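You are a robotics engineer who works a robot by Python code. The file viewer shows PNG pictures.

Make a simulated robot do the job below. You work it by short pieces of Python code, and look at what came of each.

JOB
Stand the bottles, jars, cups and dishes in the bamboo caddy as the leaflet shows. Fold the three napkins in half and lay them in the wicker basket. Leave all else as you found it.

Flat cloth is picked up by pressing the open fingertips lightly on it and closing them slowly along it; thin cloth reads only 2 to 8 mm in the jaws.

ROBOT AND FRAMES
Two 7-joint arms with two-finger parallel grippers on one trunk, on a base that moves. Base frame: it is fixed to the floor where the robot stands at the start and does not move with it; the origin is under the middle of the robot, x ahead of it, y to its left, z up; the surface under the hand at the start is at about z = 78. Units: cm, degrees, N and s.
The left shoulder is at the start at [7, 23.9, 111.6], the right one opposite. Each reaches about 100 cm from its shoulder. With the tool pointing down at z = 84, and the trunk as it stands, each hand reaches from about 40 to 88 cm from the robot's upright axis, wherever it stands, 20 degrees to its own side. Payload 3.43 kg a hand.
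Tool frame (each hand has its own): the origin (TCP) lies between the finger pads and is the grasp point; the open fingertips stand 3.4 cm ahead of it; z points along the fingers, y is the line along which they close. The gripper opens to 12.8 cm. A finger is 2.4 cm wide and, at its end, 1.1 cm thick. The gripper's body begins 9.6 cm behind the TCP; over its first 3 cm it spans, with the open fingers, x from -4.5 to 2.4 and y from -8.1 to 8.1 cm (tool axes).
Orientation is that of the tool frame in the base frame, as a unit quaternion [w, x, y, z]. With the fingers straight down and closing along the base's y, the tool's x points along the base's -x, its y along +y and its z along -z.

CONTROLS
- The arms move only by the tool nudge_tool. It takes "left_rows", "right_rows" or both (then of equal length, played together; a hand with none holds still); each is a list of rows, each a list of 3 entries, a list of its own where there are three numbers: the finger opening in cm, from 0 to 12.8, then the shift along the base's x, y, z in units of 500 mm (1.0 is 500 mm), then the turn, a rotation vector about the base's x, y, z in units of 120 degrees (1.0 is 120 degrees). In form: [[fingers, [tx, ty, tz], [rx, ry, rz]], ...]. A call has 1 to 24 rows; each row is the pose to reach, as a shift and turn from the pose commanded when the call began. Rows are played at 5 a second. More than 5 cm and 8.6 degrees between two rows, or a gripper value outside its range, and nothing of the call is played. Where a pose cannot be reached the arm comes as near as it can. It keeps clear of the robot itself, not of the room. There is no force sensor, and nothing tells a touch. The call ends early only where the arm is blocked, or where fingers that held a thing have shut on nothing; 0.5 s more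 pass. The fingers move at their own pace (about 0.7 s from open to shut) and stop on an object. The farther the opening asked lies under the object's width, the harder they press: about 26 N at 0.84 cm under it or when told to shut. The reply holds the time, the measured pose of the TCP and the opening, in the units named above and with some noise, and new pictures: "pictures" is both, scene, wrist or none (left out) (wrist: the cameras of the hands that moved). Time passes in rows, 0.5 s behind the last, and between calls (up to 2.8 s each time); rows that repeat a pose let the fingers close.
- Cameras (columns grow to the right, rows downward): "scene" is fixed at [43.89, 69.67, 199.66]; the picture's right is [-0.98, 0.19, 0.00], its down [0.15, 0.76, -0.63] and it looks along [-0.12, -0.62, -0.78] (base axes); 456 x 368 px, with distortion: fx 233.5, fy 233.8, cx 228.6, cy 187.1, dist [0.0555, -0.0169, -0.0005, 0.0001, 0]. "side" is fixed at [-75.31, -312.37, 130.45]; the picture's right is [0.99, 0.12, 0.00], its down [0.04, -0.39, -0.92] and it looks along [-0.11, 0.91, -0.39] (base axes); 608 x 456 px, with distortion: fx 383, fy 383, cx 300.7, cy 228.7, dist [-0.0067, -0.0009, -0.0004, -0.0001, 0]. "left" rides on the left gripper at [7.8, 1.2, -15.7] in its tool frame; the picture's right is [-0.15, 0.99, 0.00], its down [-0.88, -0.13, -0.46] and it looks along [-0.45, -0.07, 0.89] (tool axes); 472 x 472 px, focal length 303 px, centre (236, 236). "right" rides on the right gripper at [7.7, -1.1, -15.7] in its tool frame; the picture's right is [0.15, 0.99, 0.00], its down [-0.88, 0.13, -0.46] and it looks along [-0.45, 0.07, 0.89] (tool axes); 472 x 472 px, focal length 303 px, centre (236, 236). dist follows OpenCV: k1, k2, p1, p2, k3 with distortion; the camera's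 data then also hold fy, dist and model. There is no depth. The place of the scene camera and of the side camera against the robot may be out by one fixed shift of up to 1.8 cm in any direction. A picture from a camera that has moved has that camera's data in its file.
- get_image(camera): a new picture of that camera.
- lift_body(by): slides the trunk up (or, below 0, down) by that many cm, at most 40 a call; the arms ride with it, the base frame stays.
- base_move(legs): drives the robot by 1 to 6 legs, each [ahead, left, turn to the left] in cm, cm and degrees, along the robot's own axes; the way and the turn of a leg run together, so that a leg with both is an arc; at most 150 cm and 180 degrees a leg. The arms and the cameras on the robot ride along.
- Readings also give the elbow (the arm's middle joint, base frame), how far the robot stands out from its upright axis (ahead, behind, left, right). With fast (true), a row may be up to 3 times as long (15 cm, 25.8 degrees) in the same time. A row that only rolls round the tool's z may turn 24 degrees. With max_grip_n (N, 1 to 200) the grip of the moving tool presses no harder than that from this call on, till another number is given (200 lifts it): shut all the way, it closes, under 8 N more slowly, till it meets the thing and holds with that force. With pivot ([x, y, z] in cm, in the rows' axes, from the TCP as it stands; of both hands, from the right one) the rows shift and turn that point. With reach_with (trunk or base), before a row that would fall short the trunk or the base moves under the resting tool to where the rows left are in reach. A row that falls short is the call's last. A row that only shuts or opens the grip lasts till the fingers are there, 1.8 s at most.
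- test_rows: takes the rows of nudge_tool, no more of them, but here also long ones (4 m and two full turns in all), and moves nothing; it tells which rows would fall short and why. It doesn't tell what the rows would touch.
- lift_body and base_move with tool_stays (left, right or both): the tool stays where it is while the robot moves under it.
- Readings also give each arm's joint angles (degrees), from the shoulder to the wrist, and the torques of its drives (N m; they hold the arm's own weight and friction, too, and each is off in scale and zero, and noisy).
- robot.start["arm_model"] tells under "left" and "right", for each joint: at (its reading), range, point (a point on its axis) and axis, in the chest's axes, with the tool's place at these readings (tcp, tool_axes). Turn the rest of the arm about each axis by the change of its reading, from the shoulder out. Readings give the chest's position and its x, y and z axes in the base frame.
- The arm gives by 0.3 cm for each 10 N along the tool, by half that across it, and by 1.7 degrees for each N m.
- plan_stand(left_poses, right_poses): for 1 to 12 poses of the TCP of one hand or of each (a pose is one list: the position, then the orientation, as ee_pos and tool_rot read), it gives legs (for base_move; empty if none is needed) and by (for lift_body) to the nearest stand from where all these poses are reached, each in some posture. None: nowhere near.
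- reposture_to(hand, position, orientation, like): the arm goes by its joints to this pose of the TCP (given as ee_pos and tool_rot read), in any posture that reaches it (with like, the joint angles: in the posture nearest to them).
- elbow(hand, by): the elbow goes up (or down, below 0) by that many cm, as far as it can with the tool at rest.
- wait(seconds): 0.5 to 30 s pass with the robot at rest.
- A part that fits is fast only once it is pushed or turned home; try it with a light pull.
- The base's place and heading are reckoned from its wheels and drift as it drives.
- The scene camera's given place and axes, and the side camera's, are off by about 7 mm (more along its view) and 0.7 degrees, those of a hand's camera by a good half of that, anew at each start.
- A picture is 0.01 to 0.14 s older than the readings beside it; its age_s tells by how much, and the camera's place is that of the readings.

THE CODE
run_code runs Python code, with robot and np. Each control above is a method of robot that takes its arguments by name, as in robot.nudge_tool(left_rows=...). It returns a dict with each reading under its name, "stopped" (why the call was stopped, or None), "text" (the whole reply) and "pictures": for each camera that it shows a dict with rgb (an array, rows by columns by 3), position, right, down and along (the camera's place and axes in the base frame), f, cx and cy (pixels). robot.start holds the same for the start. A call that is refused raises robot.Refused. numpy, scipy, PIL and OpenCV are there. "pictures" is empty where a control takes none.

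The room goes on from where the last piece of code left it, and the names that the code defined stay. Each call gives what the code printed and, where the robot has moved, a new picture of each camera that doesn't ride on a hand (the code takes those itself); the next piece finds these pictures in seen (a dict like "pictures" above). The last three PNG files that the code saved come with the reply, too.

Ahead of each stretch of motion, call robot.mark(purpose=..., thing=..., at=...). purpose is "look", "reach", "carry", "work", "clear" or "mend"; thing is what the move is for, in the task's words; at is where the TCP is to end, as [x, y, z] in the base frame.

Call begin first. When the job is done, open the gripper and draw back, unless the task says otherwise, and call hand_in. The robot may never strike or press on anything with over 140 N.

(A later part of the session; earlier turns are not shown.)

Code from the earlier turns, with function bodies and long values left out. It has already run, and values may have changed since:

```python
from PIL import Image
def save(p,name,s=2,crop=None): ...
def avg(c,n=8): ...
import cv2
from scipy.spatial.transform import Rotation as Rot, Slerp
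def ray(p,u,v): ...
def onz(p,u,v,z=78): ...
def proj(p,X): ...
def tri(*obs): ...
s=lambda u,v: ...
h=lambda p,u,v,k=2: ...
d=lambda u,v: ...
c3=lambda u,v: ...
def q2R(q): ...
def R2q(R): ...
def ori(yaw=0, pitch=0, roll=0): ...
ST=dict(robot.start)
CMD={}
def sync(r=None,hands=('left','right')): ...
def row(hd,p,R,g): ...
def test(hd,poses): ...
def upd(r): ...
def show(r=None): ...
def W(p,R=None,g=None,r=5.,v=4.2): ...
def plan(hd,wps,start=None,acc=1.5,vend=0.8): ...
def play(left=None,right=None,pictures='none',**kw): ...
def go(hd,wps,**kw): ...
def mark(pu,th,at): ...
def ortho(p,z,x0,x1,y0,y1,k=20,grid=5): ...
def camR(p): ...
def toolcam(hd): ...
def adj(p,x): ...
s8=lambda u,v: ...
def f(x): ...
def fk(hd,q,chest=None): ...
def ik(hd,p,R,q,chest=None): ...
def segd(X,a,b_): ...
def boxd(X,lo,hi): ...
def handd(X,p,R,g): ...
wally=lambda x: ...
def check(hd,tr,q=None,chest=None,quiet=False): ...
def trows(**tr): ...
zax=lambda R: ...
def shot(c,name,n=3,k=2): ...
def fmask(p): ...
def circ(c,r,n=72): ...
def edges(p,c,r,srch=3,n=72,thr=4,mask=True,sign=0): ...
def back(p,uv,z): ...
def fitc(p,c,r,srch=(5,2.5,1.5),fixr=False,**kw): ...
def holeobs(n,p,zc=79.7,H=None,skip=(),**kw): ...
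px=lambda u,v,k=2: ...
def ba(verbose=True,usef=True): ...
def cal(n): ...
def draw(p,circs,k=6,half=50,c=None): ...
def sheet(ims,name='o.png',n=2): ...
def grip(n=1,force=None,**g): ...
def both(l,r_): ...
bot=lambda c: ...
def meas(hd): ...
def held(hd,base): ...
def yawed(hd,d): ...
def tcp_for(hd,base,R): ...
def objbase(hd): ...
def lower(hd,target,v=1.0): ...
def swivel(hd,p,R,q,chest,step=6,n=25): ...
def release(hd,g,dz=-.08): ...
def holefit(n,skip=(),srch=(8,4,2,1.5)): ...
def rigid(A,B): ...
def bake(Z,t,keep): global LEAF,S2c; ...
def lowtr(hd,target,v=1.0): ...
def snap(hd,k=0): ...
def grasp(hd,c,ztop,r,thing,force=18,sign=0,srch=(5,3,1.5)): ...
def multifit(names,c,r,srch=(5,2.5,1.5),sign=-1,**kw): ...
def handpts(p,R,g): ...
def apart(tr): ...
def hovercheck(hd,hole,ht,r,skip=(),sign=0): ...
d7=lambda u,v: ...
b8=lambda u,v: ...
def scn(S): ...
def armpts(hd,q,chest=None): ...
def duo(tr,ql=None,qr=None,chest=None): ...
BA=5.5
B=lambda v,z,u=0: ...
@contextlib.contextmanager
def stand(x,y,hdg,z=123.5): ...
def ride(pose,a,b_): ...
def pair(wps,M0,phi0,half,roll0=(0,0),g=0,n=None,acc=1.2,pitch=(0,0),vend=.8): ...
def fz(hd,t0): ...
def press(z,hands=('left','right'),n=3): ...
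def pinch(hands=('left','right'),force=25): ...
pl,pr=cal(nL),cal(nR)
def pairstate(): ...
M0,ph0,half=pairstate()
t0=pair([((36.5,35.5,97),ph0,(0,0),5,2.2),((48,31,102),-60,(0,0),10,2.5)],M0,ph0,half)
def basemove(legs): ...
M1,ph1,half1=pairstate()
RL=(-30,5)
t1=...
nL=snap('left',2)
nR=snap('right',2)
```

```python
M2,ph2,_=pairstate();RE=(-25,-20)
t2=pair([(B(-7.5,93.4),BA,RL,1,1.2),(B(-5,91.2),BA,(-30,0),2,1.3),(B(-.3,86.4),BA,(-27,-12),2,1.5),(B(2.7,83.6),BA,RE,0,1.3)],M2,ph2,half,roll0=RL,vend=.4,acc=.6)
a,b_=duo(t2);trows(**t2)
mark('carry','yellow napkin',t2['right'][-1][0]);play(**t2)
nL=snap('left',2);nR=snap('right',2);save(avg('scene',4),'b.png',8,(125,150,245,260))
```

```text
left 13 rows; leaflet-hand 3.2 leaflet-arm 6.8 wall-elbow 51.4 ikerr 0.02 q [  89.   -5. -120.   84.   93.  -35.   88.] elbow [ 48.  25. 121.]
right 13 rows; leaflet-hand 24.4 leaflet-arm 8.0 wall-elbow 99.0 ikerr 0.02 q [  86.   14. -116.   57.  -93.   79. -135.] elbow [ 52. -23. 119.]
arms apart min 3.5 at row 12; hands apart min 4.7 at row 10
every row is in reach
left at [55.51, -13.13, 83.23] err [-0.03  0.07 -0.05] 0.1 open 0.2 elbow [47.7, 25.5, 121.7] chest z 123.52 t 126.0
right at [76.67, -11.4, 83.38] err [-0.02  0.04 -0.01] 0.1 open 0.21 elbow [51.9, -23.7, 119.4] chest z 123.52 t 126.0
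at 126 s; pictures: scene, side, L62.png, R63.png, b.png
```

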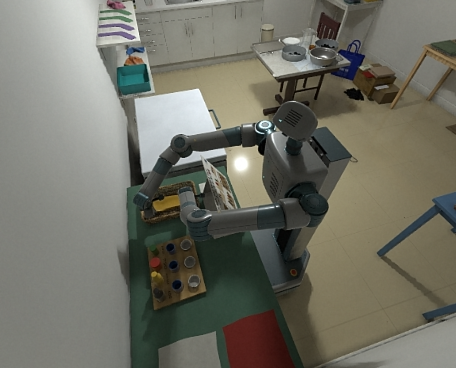

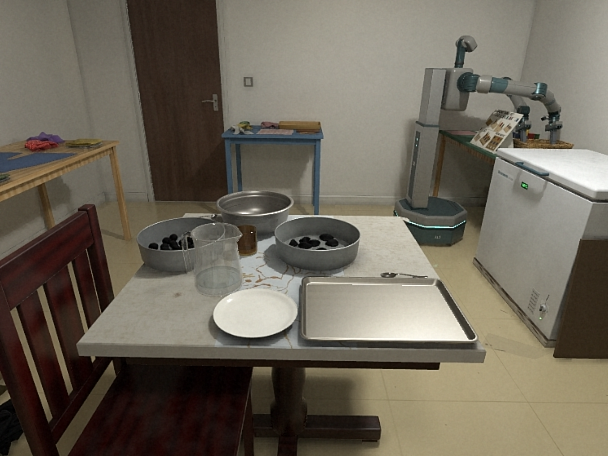

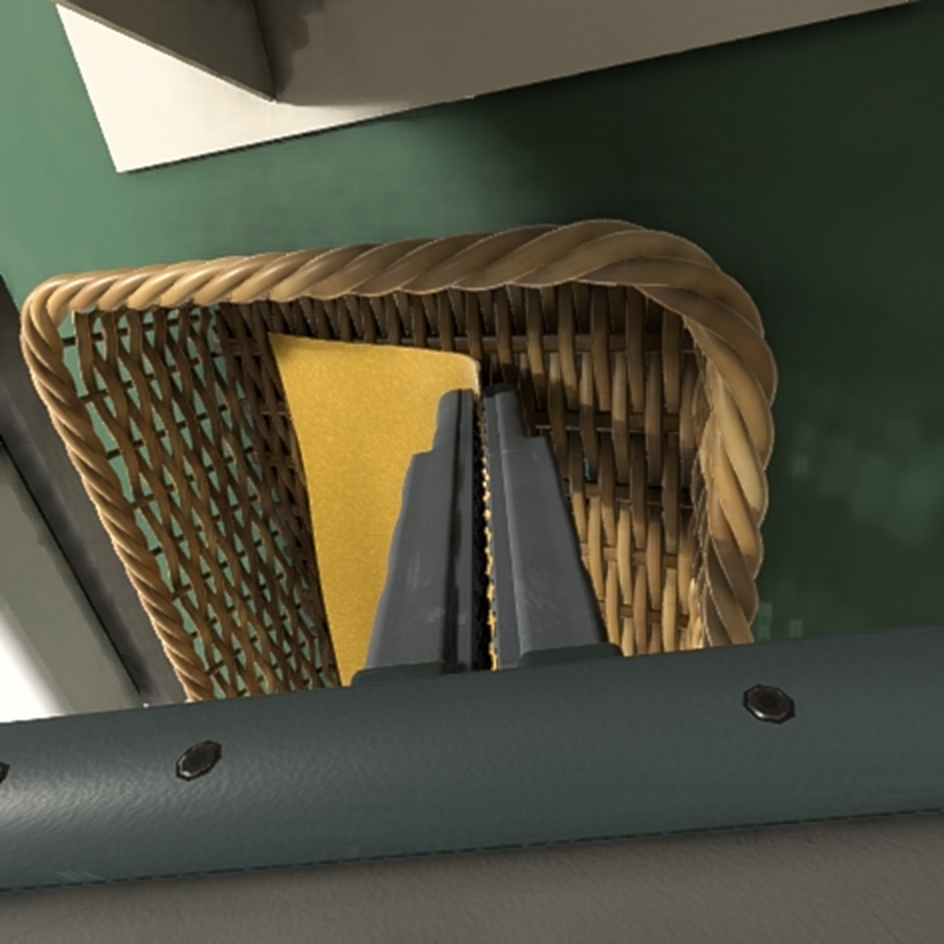

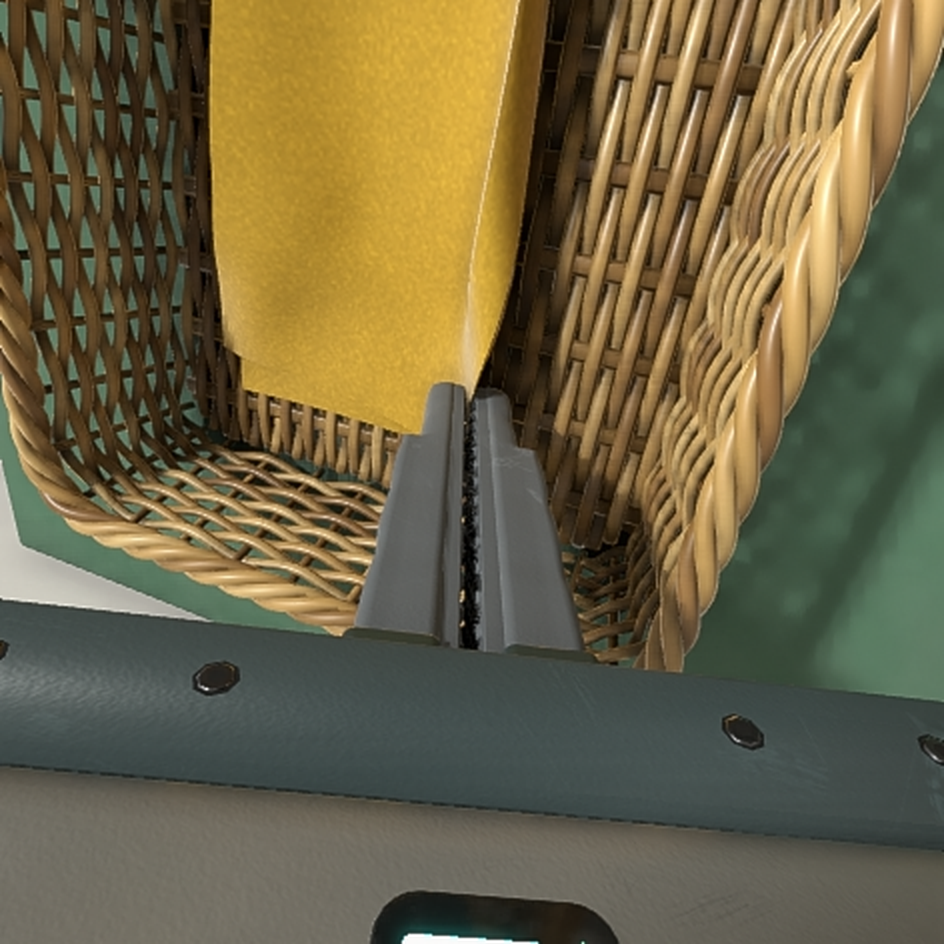

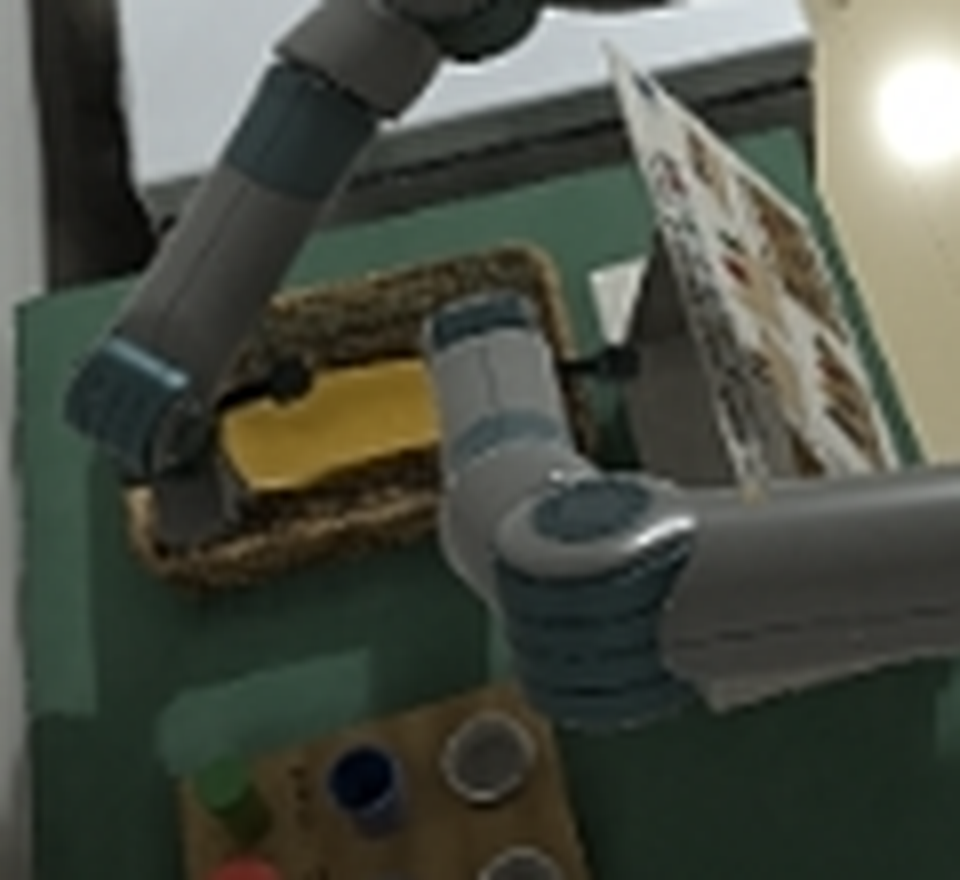

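```python
def letgo(z=99):
    out={}
    for hd in('left','right'):
        p,R,_=CMD[hd];rel=[(p,R,1.3),(p,R,2.4)]
        out[hd]=(rel,[W(p-3*zax(R)+[0,.3,0],R,2.4,r=1.5,v=1.2),W(p+[0,3,8],R,3,r=3,v=3),W(np.r_[p[:2]+[1,3],z],ori(BA-6,0,-8),6)])
    a={hd:plan(hd,out[hd][1],start=out[hd][0][-1]) for hd in out};n=max(len(f()) for f in a.values())
    return {hd:out[hd][0]+a[hd](n) for hd in out}
tr=letgo();duo(tr)
mark('clear','yellow napkin',tr['right'][-1][0]);play(**tr)
nL=snap('left',2);nR=snap('right',2);save(avg('scene',4),'b.png',8,(125,150,245,260))
```

```text
left 10 rows; leaflet-hand 3.2 leaflet-arm 6.8 wall-elbow 48.1 ikerr 0.01 q [ 105.   -7. -112.   82.  111.  -61.   76.] elbow [ 47.  24. 133.]
right 10 rows; leaflet-hand 24.5 leaflet-arm 7.8 wall-elbow 99.0 ikerr 0.02 q [  97.   19. -107.   60.  -83.   86. -134.] elbow [ 52. -26. 127.]
arms apart min 0.2 at row 9; hands apart min 4.6 at row 6
left at [56.5, -10.15, 98.96] err [-0.04  0.05 -0.04] 0.3 open 6.0 elbow [46.3, 23.7, 133.5] chest z 123.41 t 129.1
right at [77.73, -8.42, 99.03] err [0.04 0.02 0.03] 0.3 open 6.01 elbow [51.4, -26.6, 127.8] chest z 123.41 t 129.1
at 129 s; pictures: scene, side, L64.png, R65.png, b.png
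```

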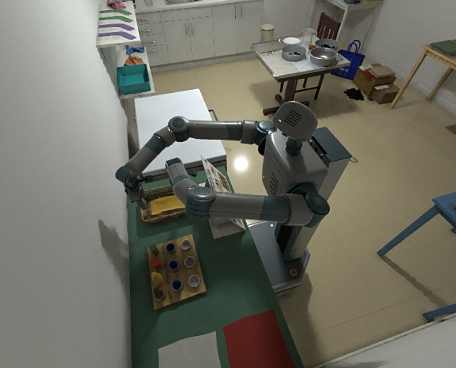

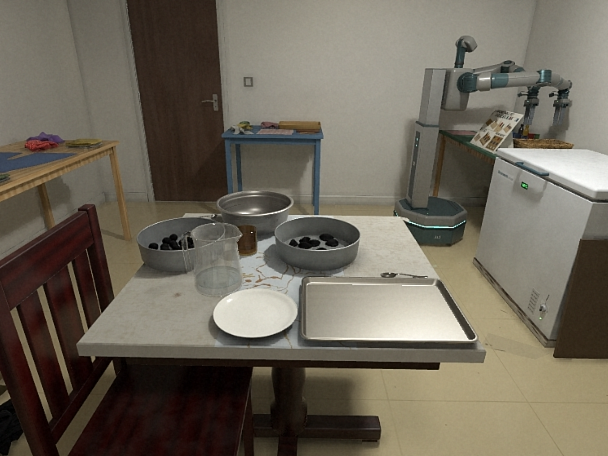

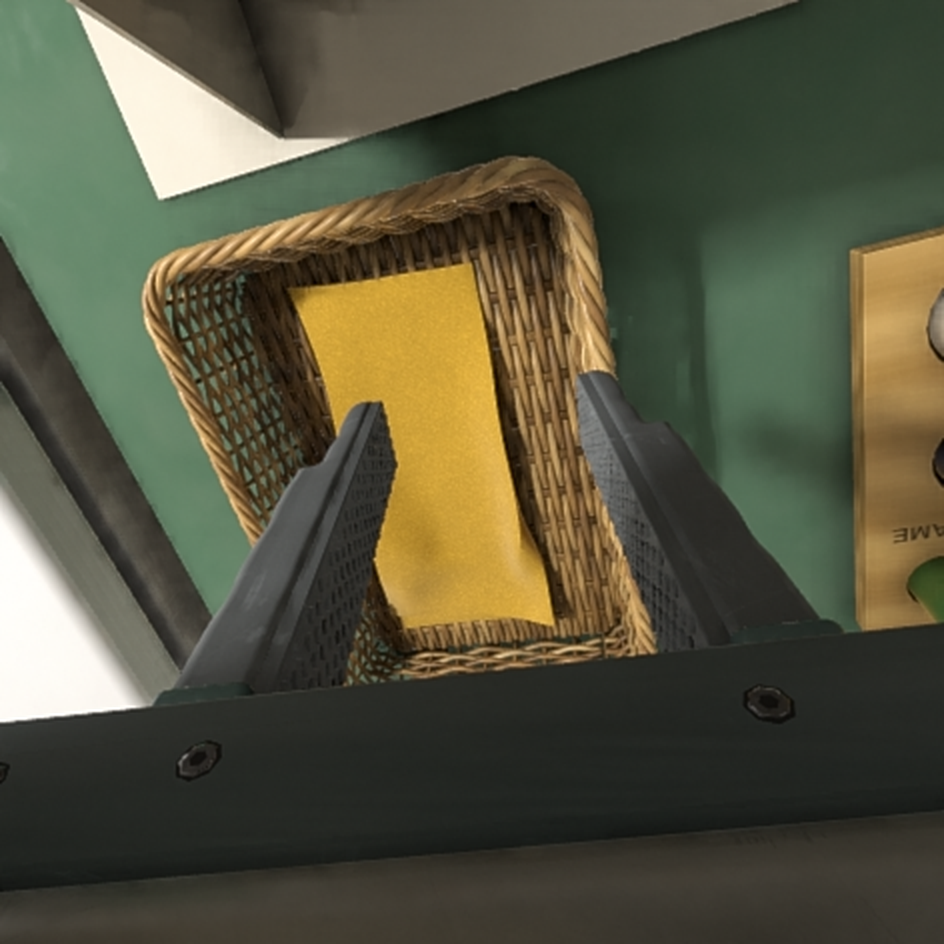

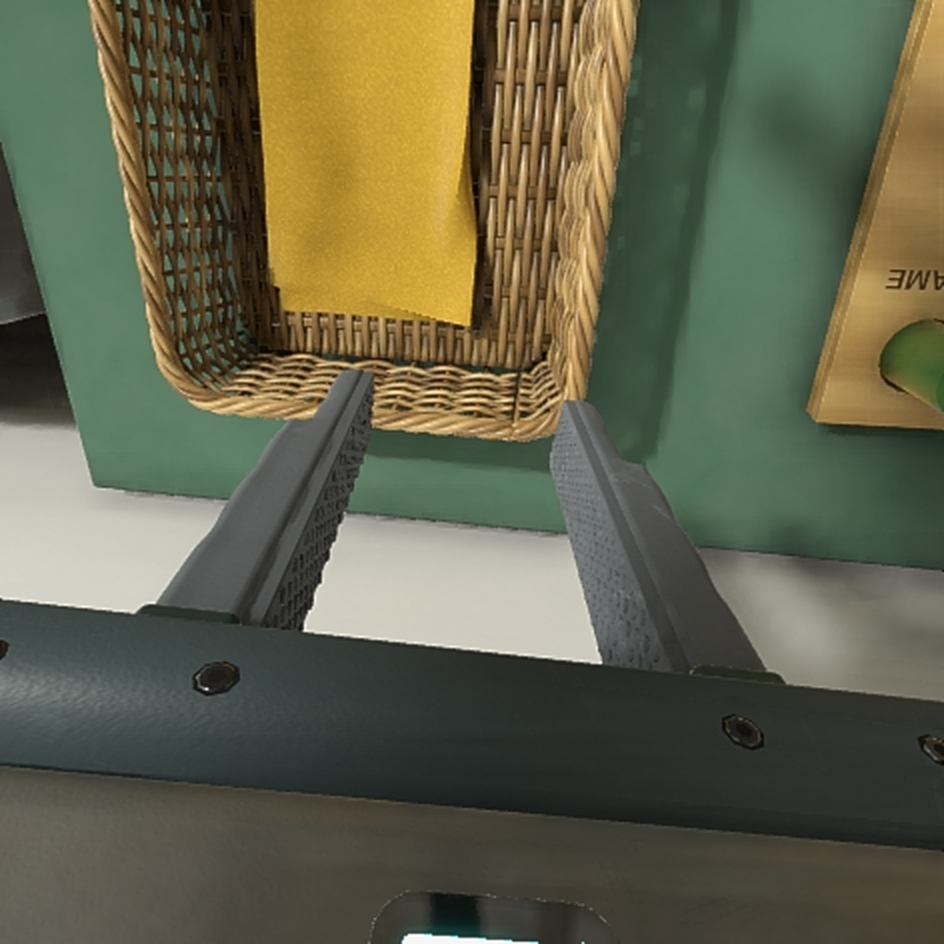

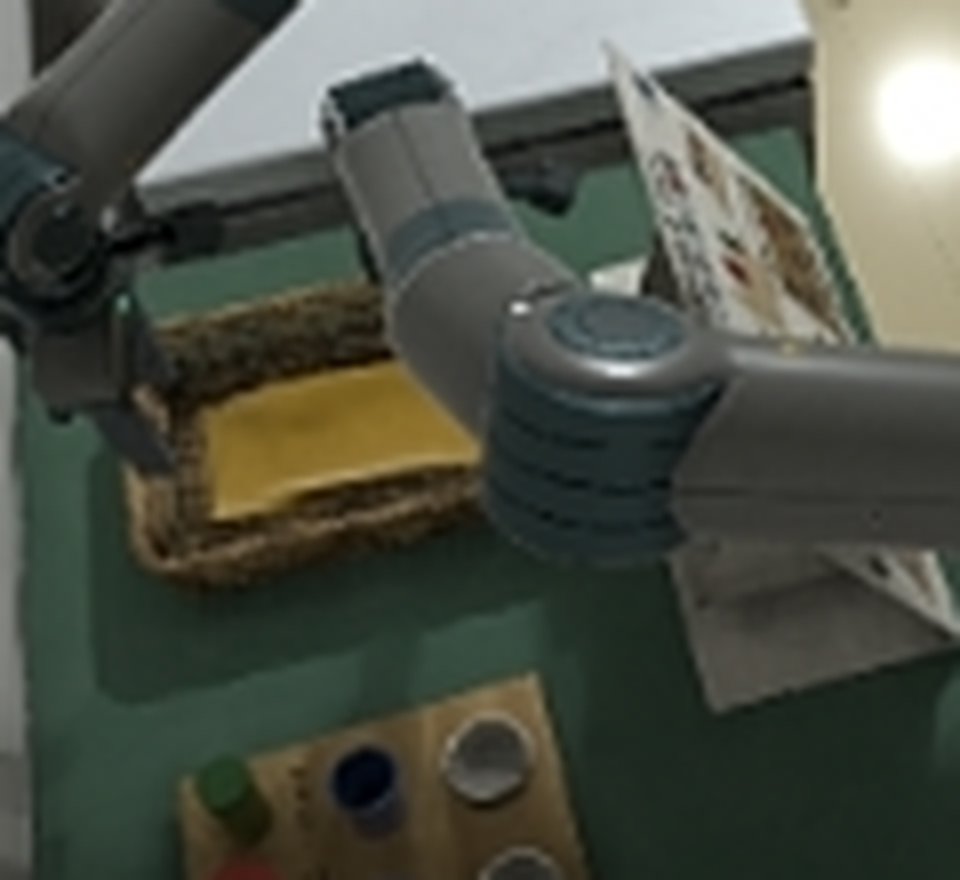

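```python
Image.fromarray(np.hstack([ortho(cal(nL),79.3,48,86,-30,-2,18),ortho(cal(nR),79.3,48,86,-30,-2,18)])).save('c.png')
pl=cal('L54');print('red',onz(*h(pl,34,322),78.2),onz(*h(pl,894,121),78.2),onz(*h(pl,480,245),78.2),onz(*h(cal('L1'),923,233),78.2))
A=tuple(ST['robot x, y, heading'])
RR=ori(-84);PR=np.array([33.9,54.8,81.3])
for Q in[(A[0],A[1],35),(A[0],A[1],40)]:
  with stand(*Q):
    sl,sr=ride(CMD['left'],A,Q),ride(CMD['right'],A,Q);print(Q,sl[0],sr[0])
    trl=plan('left',[W((35,52,100),ori(-40),r=12),W((18,64,97),RR)],start=sl)()
    trr=plan('right',[W((52,38,99),ori(-30),r=10),W(PR+[2,-4,8],RR,r=4),W(PR+[0,0,2],v=2.5,r=1),W(PR,v=1)],start=sr)()
    duo(dict(left=trl,right=trr))
```

```text
red [21.34 51.43 78.2 ] [46.94 54.23 78.2 ] [35.51 52.25 78.2 ] [43.57 79.27 78.2 ]
(0.35, 4.16, 35) [56.28 19.53 99.  ] [73.77 31.54 99.  ]
left 17 rows; leaflet-hand 11.8 leaflet-arm 19.7 wall-elbow 0.8 ikerr 0.00 q [ 112.   67. -123.  120.   91.  -75.  -68.] elbow [-14.  70. 129.]
right 21 rows; leaflet-hand 22.2 leaflet-arm 8.2 wall-elbow 51.6 ikerr 0.02 q [  83.  -19. -115.   58.  -83.   67.   16.] elbow [ 43.  25. 118.]
arms apart min 0.7 at row 5; hands apart min -0.1 at row 4
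(0.35, 4.16, 40) [54.72 24.34 99.  ] [71.11 37.83 99.  ]
left 18 rows; leaflet-hand 13.1 leaflet-arm 21.3 wall-elbow 1.4 ikerr 0.00 q [ 109.   59. -120.  117.   93.  -74.  -69.] elbow [-14.  69. 130.]
right 21 rows; leaflet-hand 22.4 leaflet-arm 8.6 wall-elbow 50.8 ikerr 0.01 q [  84.  -12. -115.   65.  -85.   66.   21.] elbow [ 45.  26. 118.]
arms apart min 0.2 at row 5; hands apart min -0.8 at row 4
at 129 s; pictures: c.png
```

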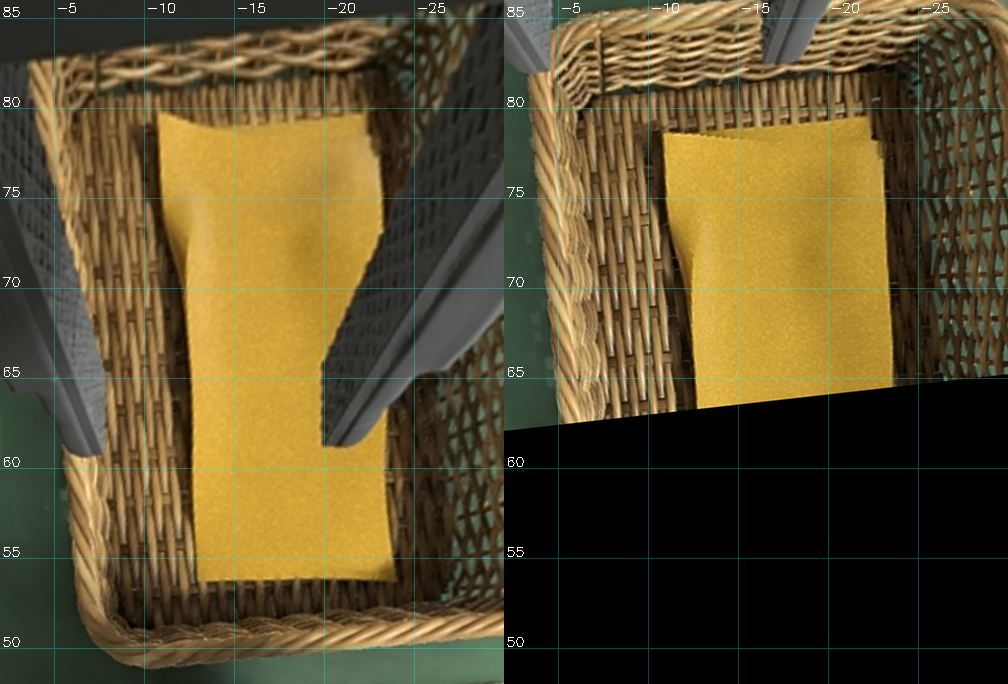

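```python
def legto(Q):
    x,y,hd=ST['robot x, y, heading'];dth=Q[2]-hd
    d=Rot.from_euler('z',-(hd+dth/2),degrees=True).apply([Q[0]-x,Q[1]-y,0]);return [[float(d[0]),float(d[1]),float(dth)]]
mark('reach','red napkin',[73,32,99]);basemove(legto((3,0.5,39)))
PR=np.array([33.9,54.4,81.3])
trl=plan('left',[W((38,42,100),ori(-20),r=12),W((19,63,97),RR)])()
trr=[tuple(CMD['right'])]*4+plan('right',[W((56,36,99),ori(-20),r=10),W(PR+[3,-4,8],RR,r=4),W(PR+[0,0,2.2],v=2.5,r=1),W(PR+[0,0,.7],v=1)],vend=.4)()
tr=dict(left=trl,right=trr);duo(tr);trows(**tr)
```

```text
None [2.53, 0.2, 39.5] [30.0, 42.6, 133.5] [62.4, 3.7, 127.8] 6.0 6.01
left 18 rows; leaflet-hand 12.4 leaflet-arm 20.3 wall-elbow 5.6 ikerr 0.00 q [ 111.   62. -123.  114.   93.  -73.  -75.] elbow [-13.  65. 130.]
right 25 rows; leaflet-hand 22.5 leaflet-arm 7.7 wall-elbow 52.2 ikerr 0.02 q [  83.  -19. -114.   54.  -82.   69.   17.] elbow [ 43.  24. 117.]
arms apart min 1.4 at row 0; hands apart min 2.1 at row 24
every row is in reach
at 131 s; pictures: scene, side
```

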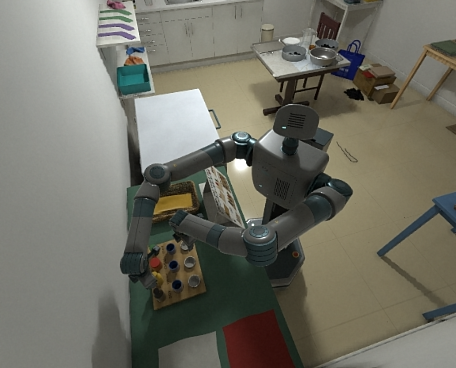

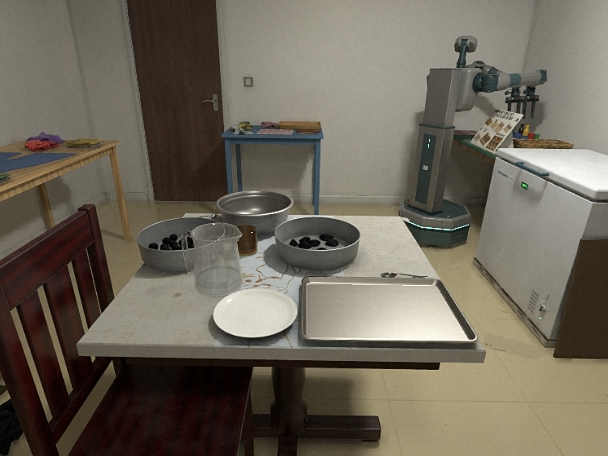

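```python
trl=plan('left',[W((38,42,100),ori(-20),r=12),W((16.5,63.5,97),RR)])()
trr=[tuple(CMD['right'])]*4+plan('right',[W((56,36,99),ori(-20),r=10),W(PR+[3,-4,9],RR,r=4),W(PR+[0,0,3],v=2.5)])()
tr=dict(left=trl,right=trr);duo(tr)
mark('reach','red napkin',PR);play(**tr)
nL=snap('left',2);nR=snap('right',2)
Image.fromarray(np.hstack([ortho(cal(nL),78.2,14,52,46,84,15),ortho(cal(nR),78.2,14,52,46,84,15)])).save('c.png')
```

```text
left 18 rows; leaflet-hand 12.4 leaflet-arm 20.3 wall-elbow 5.7 ikerr 0.00 q [ 113.   66. -124.  116.   93.  -74.  -76.] elbow [-16.  65. 130.]
right 24 rows; leaflet-hand 22.6 leaflet-arm 8.8 wall-elbow 52.4 ikerr 0.02 q [  86.  -19. -113.   56.  -81.   70.   17.] elbow [ 44.  24. 119.]
arms apart min 1.4 at row 0; hands apart min 4.4 at row 23
left at [16.46, 63.63, 96.92] err [-0.04  0.13 -0.08] 0.4 open 6.0 elbow [-16.2, 64.8, 129.6] chest z 123.46 t 137.2
right at [33.85, 54.53, 84.27] err [-0.05  0.13 -0.03] 0.3 open 6.01 elbow [43.9, 23.9, 119.6] chest z 123.46 t 137.2
at 137 s; pictures: scene, side, L66.png, R67.png, c.png
```

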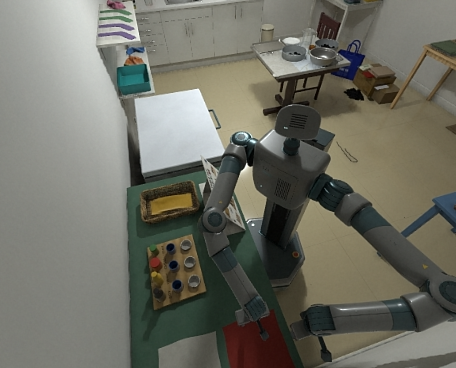

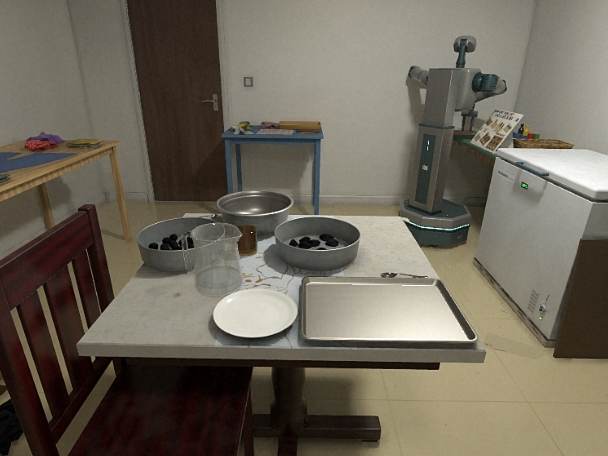

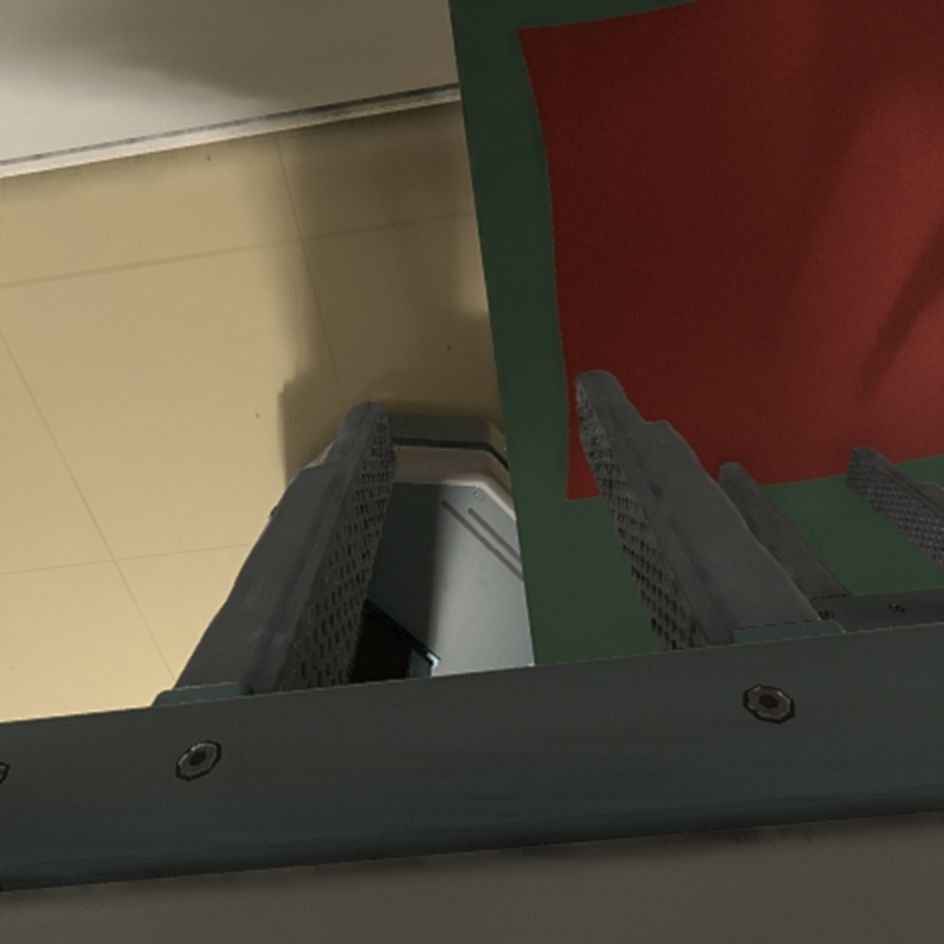

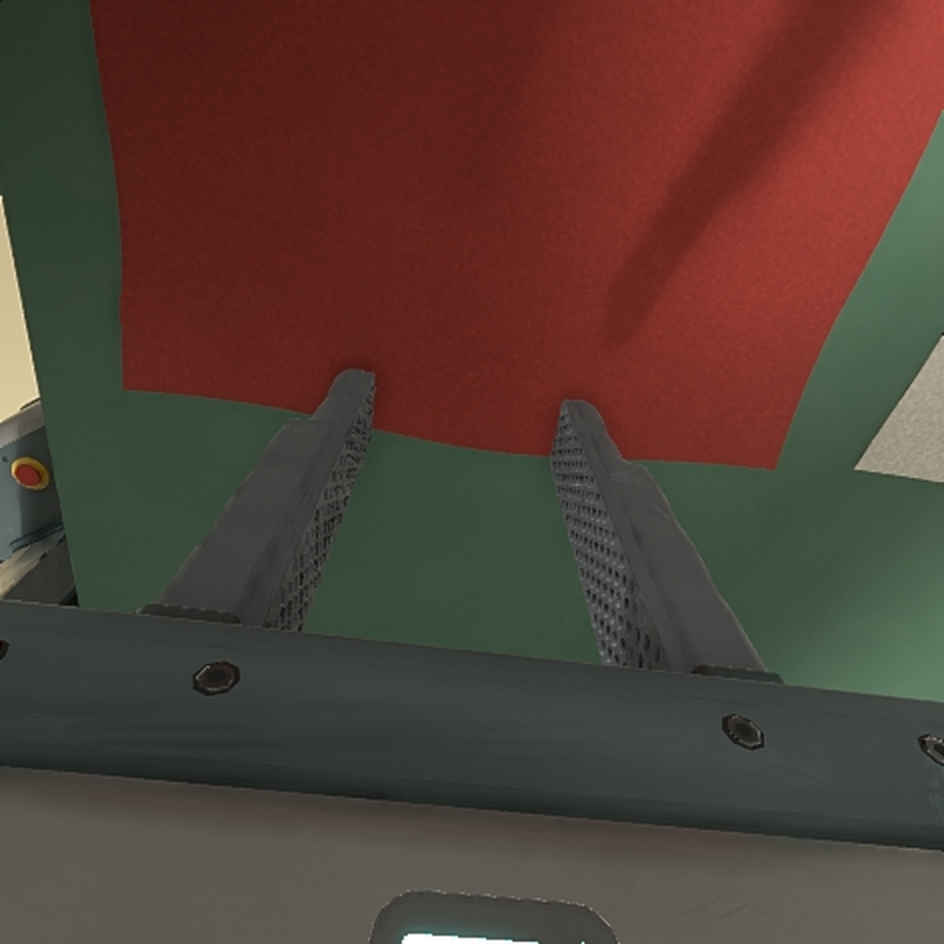

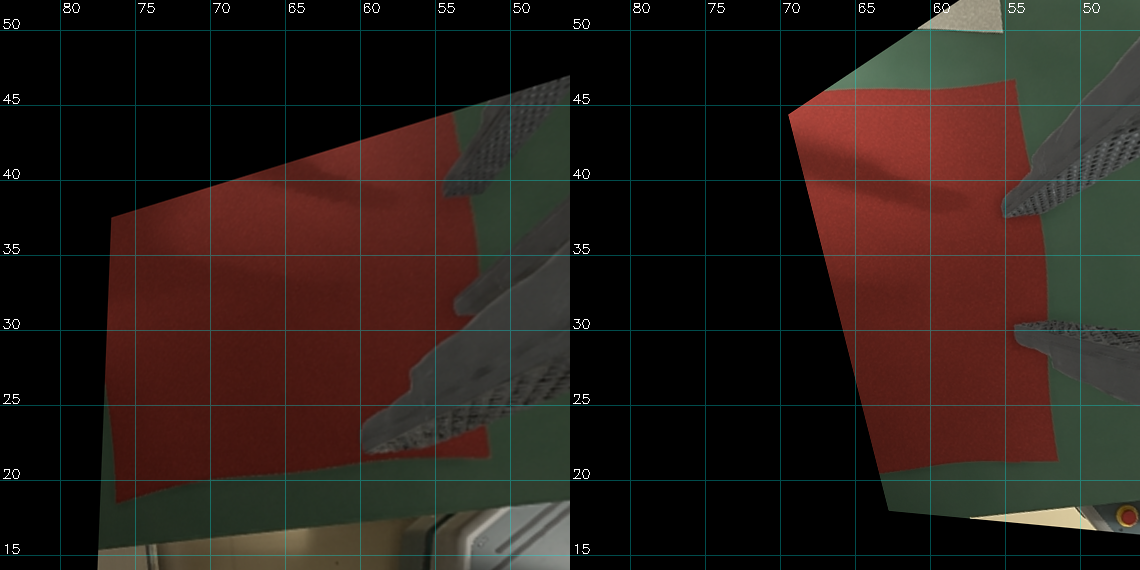

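```python
print('wall foot',onz(*h(cal(nL),2,180),0),onz(*h(cal(nL),458,101),0))
sync();TQ={hd:np.array(ST[hd+'_joint torques']) for hd in CMD}
PR=np.array([33.85,54.5,81.3])
mark('work','red napkin',PR)
play(right=plan('right',[W(PR+[0,0,.8],RR,v=1.2,r=.3),W(PR,v=.4)],vend=.3)());print(fz('right',TQ['right']))
e=ST['right_ee_pos'][2]-CMD['right'][0][2]
if .1<e<.5:
    pinch(['right']);nL=snap('left',2);nR=snap('right',2)
```

```text
wall foot [-63.3   71.23   0.  ] [13.63 79.6   0.  ]
right at [33.82, 54.44, 81.54] err [-0.03 -0.06  0.24] 0.4 open 6.0 elbow [43.2, 24.0, 117.6] chest z 123.48 t 138.4
5.039111559478348
right at [33.84, 54.46, 81.53] err [-0.01 -0.04  0.23] 0.1 open 0.21 elbow [43.2, 24.0, 117.6] chest z 123.46 t 142.4
at 142 s; pictures: scene, side, L68.png, R69.png
```

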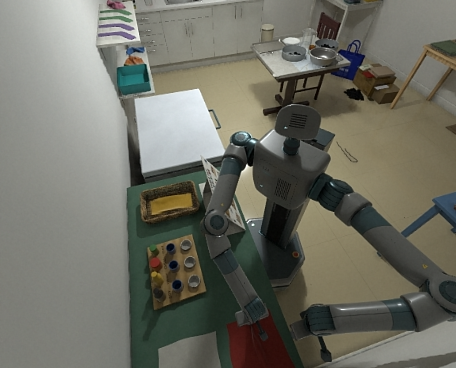

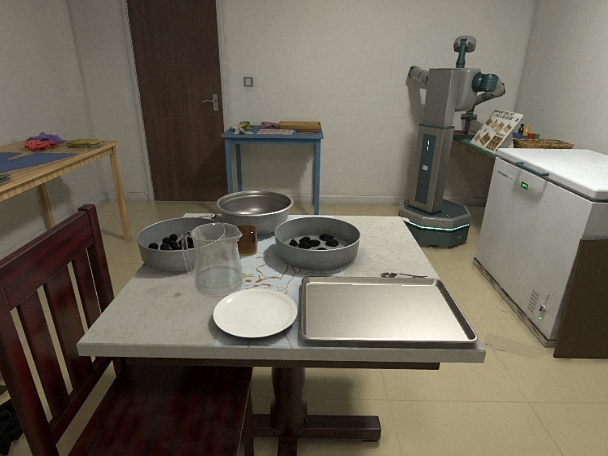

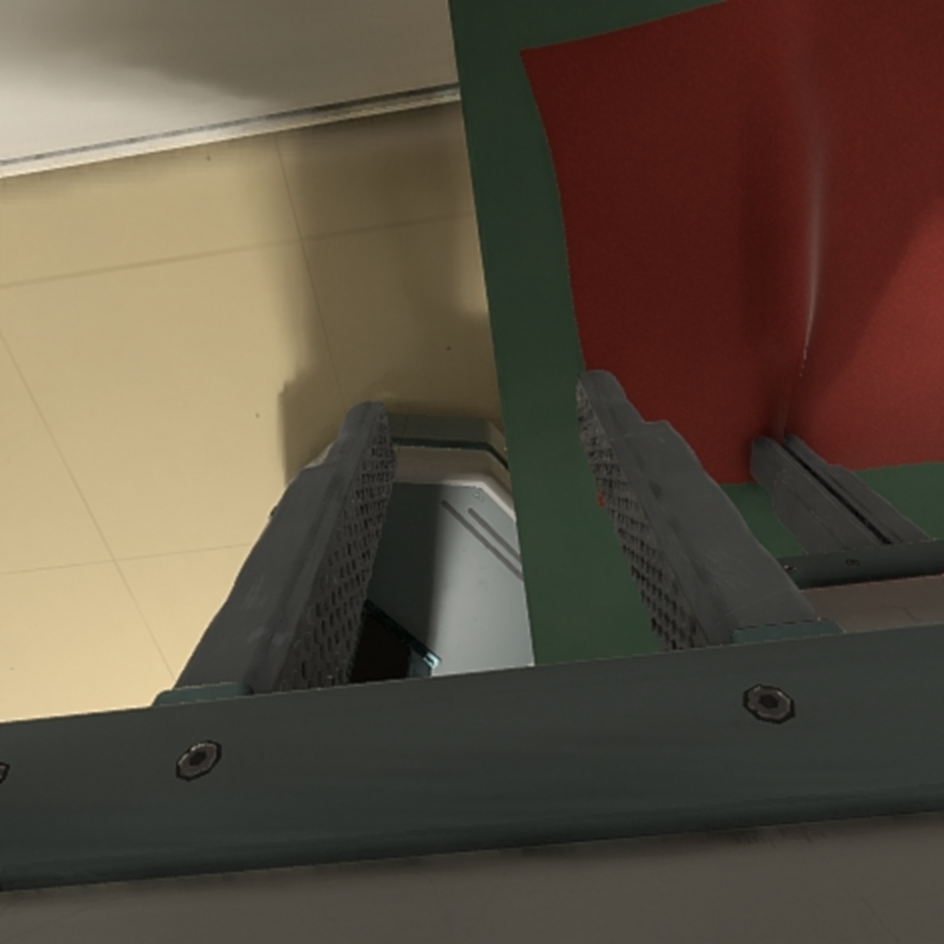

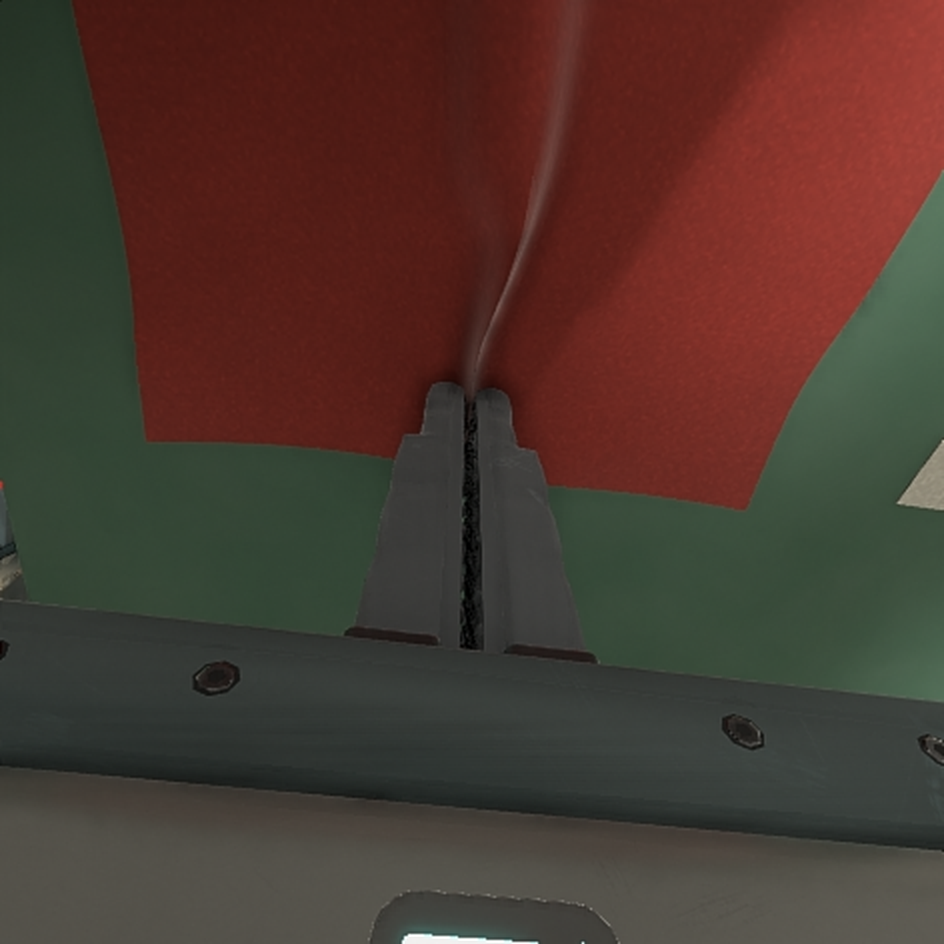

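```python
u=np.array([np.cos(np.radians(-83.6)),np.sin(np.radians(-83.6)),0])
PR2=PR+12*u+[0,0,.7];PL2=PR2-21.2*u
trr=plan('right',[W(PR+[0,0,.7]+.5*u,r=.3,v=.7),W(PR2,v=1.5)],vend=.5)()
trl=[tuple(CMD['left'])]*6+plan('left',[W(PL2+[-1,0,10],RR,r=5,v=3),W(PL2+[0,0,4],v=2.5)])()
tr=dict(left=trl,right=trr);duo(tr)
mark('work','red napkin',PR2);play(**tr)
nL=snap('left',2);nR=snap('right',2)
Image.fromarray(np.hstack([ortho(cal(nL),78.2,16,54,36,74,15),ortho(cal(nR),78.2,16,54,36,74,15)])).save('c.png')
```

```text
left 15 rows; leaflet-hand 47.3 leaflet-arm 44.4 wall-elbow 5.2 ikerr 0.02 q [  96.   41. -122.   92.   94.  -62.  -75.] elbow [  3.  65. 125.]
right 10 rows; leaflet-hand 26.1 leaflet-arm 7.8 wall-elbow 52.3 ikerr 0.02 q [  89.   -4. -118.   87.  -89.   62.   35.] elbow [ 52.  18. 122.]
arms apart min 4.7 at row 0; hands apart min 4.6 at row 0
left at [32.81, 63.63, 86.04] err [-0.01 -0.01  0.04] 0.1 open 6.0 elbow [2.4, 65.2, 125.4] chest z 123.3 t 145.9
right at [35.18, 42.5, 82.03] err [-0.01 -0.07  0.03] 0.2 open 0.21 elbow [52.4, 18.0, 121.9] chest z 123.3 t 145.9
at 146 s; pictures: scene, side, L70.png, R71.png, c.png
```

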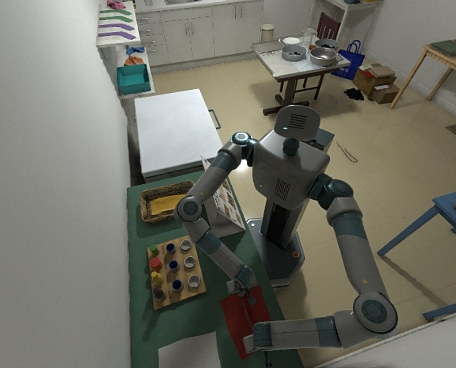

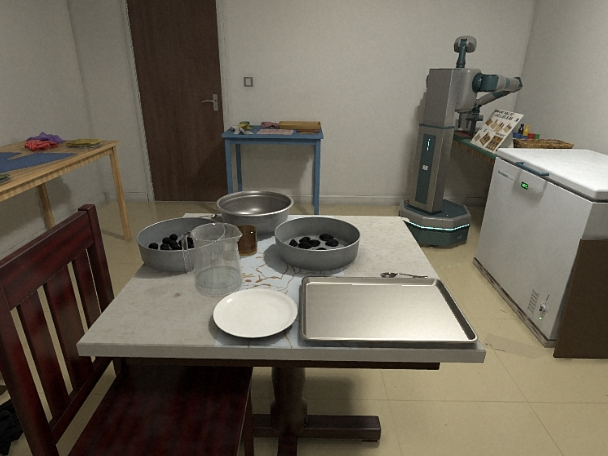

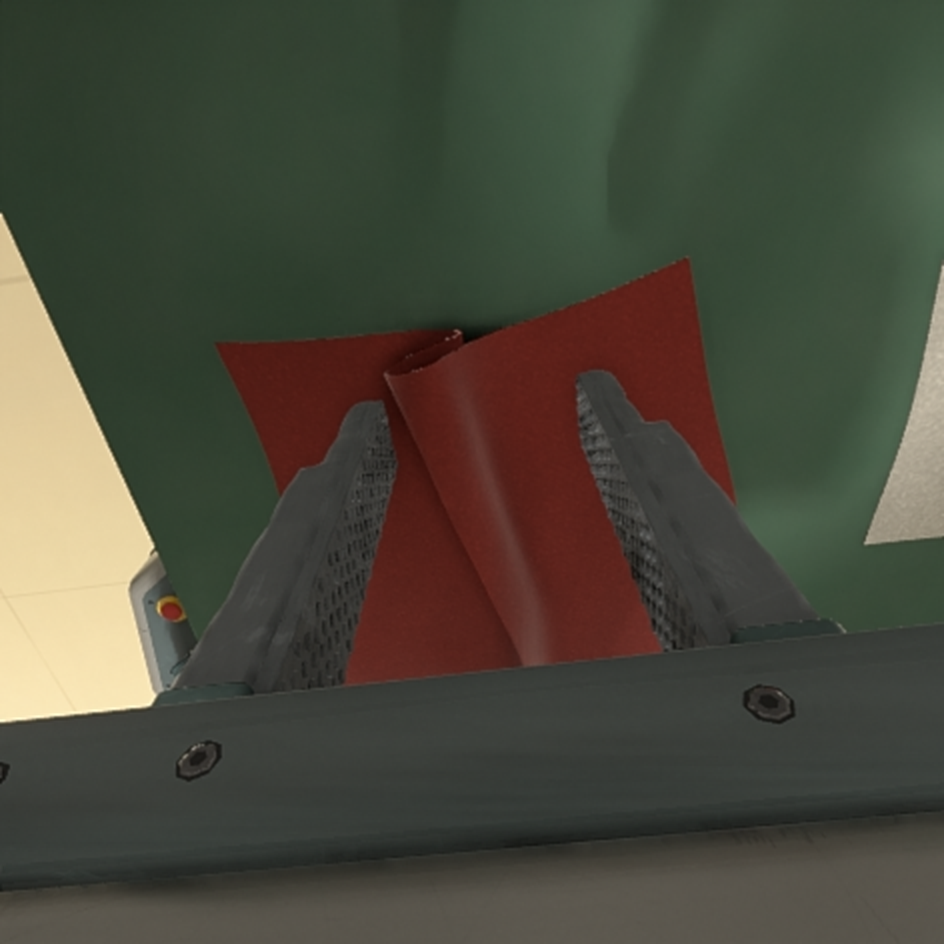

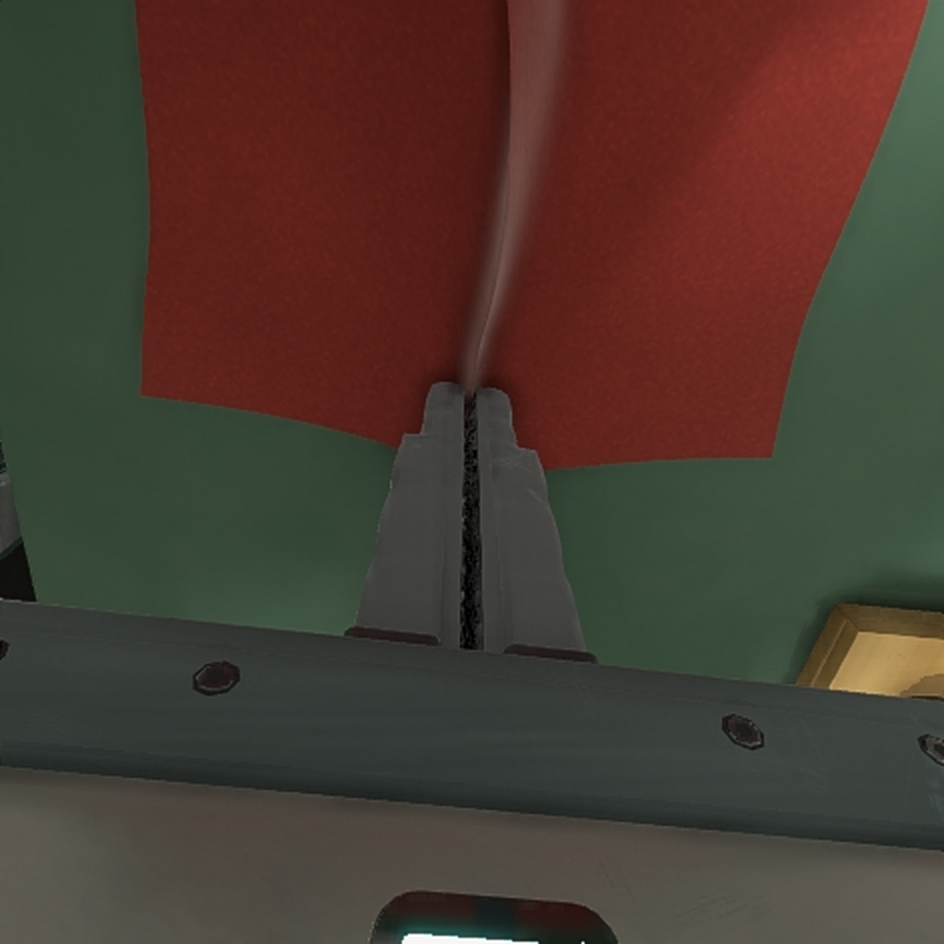

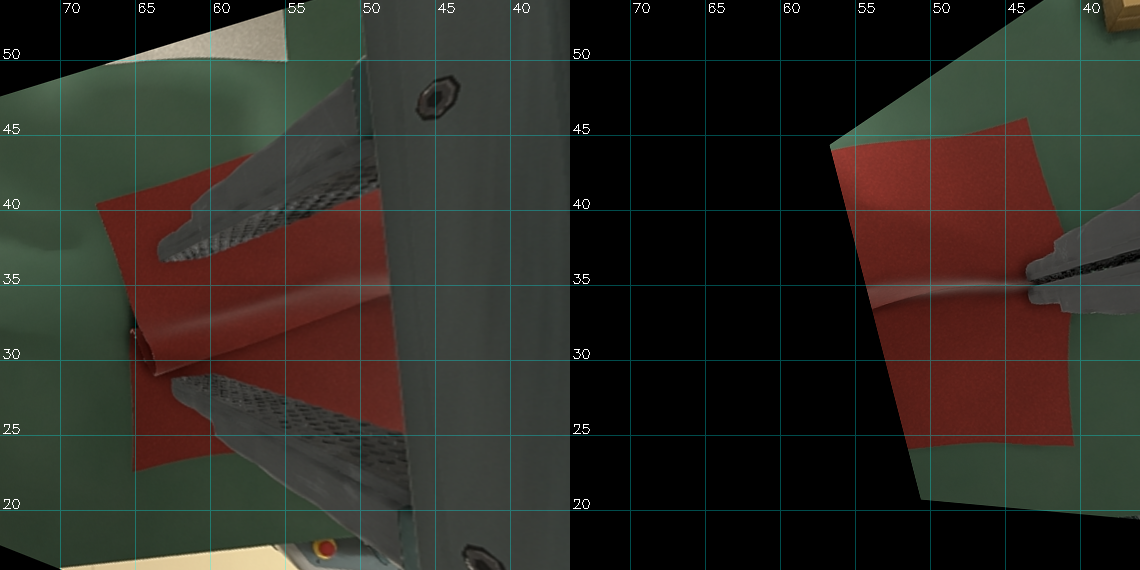

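```python
p=cal(nL)
im=cv2.resize(p['rgb'][150:230,175:275],None,fx=11,fy=11,interpolation=cv2.INTER_CUBIC);Image.fromarray((255*(im/255.)**.55).astype(np.uint8)).save('b.png')
save(avg('scene',8),'a.png',10,(210,280,290,368))
def onplane(p,u_,v_,P0,n):
    o,d=ray(p,u_,v_);return o+d*((np.array(P0)-o)@n)/(d@n)
print(onz(*h(p,216,342),78.2),onz(*h(p,689,258),78.2),onz(*h(p,430,330),78.2),onz(*h(p,520,325),78.2))
ur=np.array([-.2,.98,0])
for uv in[(460,331),(462,342),(425,350),(386,375),(405,375),(440,358),(480,338)]: print(uv,onplane(*h(p,*uv),(31.5,65.2,78.2),ur))
```

```text
[22.65 65.2  78.2 ] [40.48 67.6  78.2 ] [30.92 65.35 78.2 ] [34.36 65.41 78.2 ]
(460, 331) [32.07 65.32 78.4 ]
(462, 342) [32.17 65.34 80.09]
(425, 350) [30.83 65.06 79.96]
(386, 375) [29.66 64.83 81.97]
(405, 375) [30.36 64.97 82.5 ]
(440, 358) [31.45 65.19 81.49]
(480, 338) [32.82 65.47 80.14]
at 146 s; pictures: b.png, a.png
```

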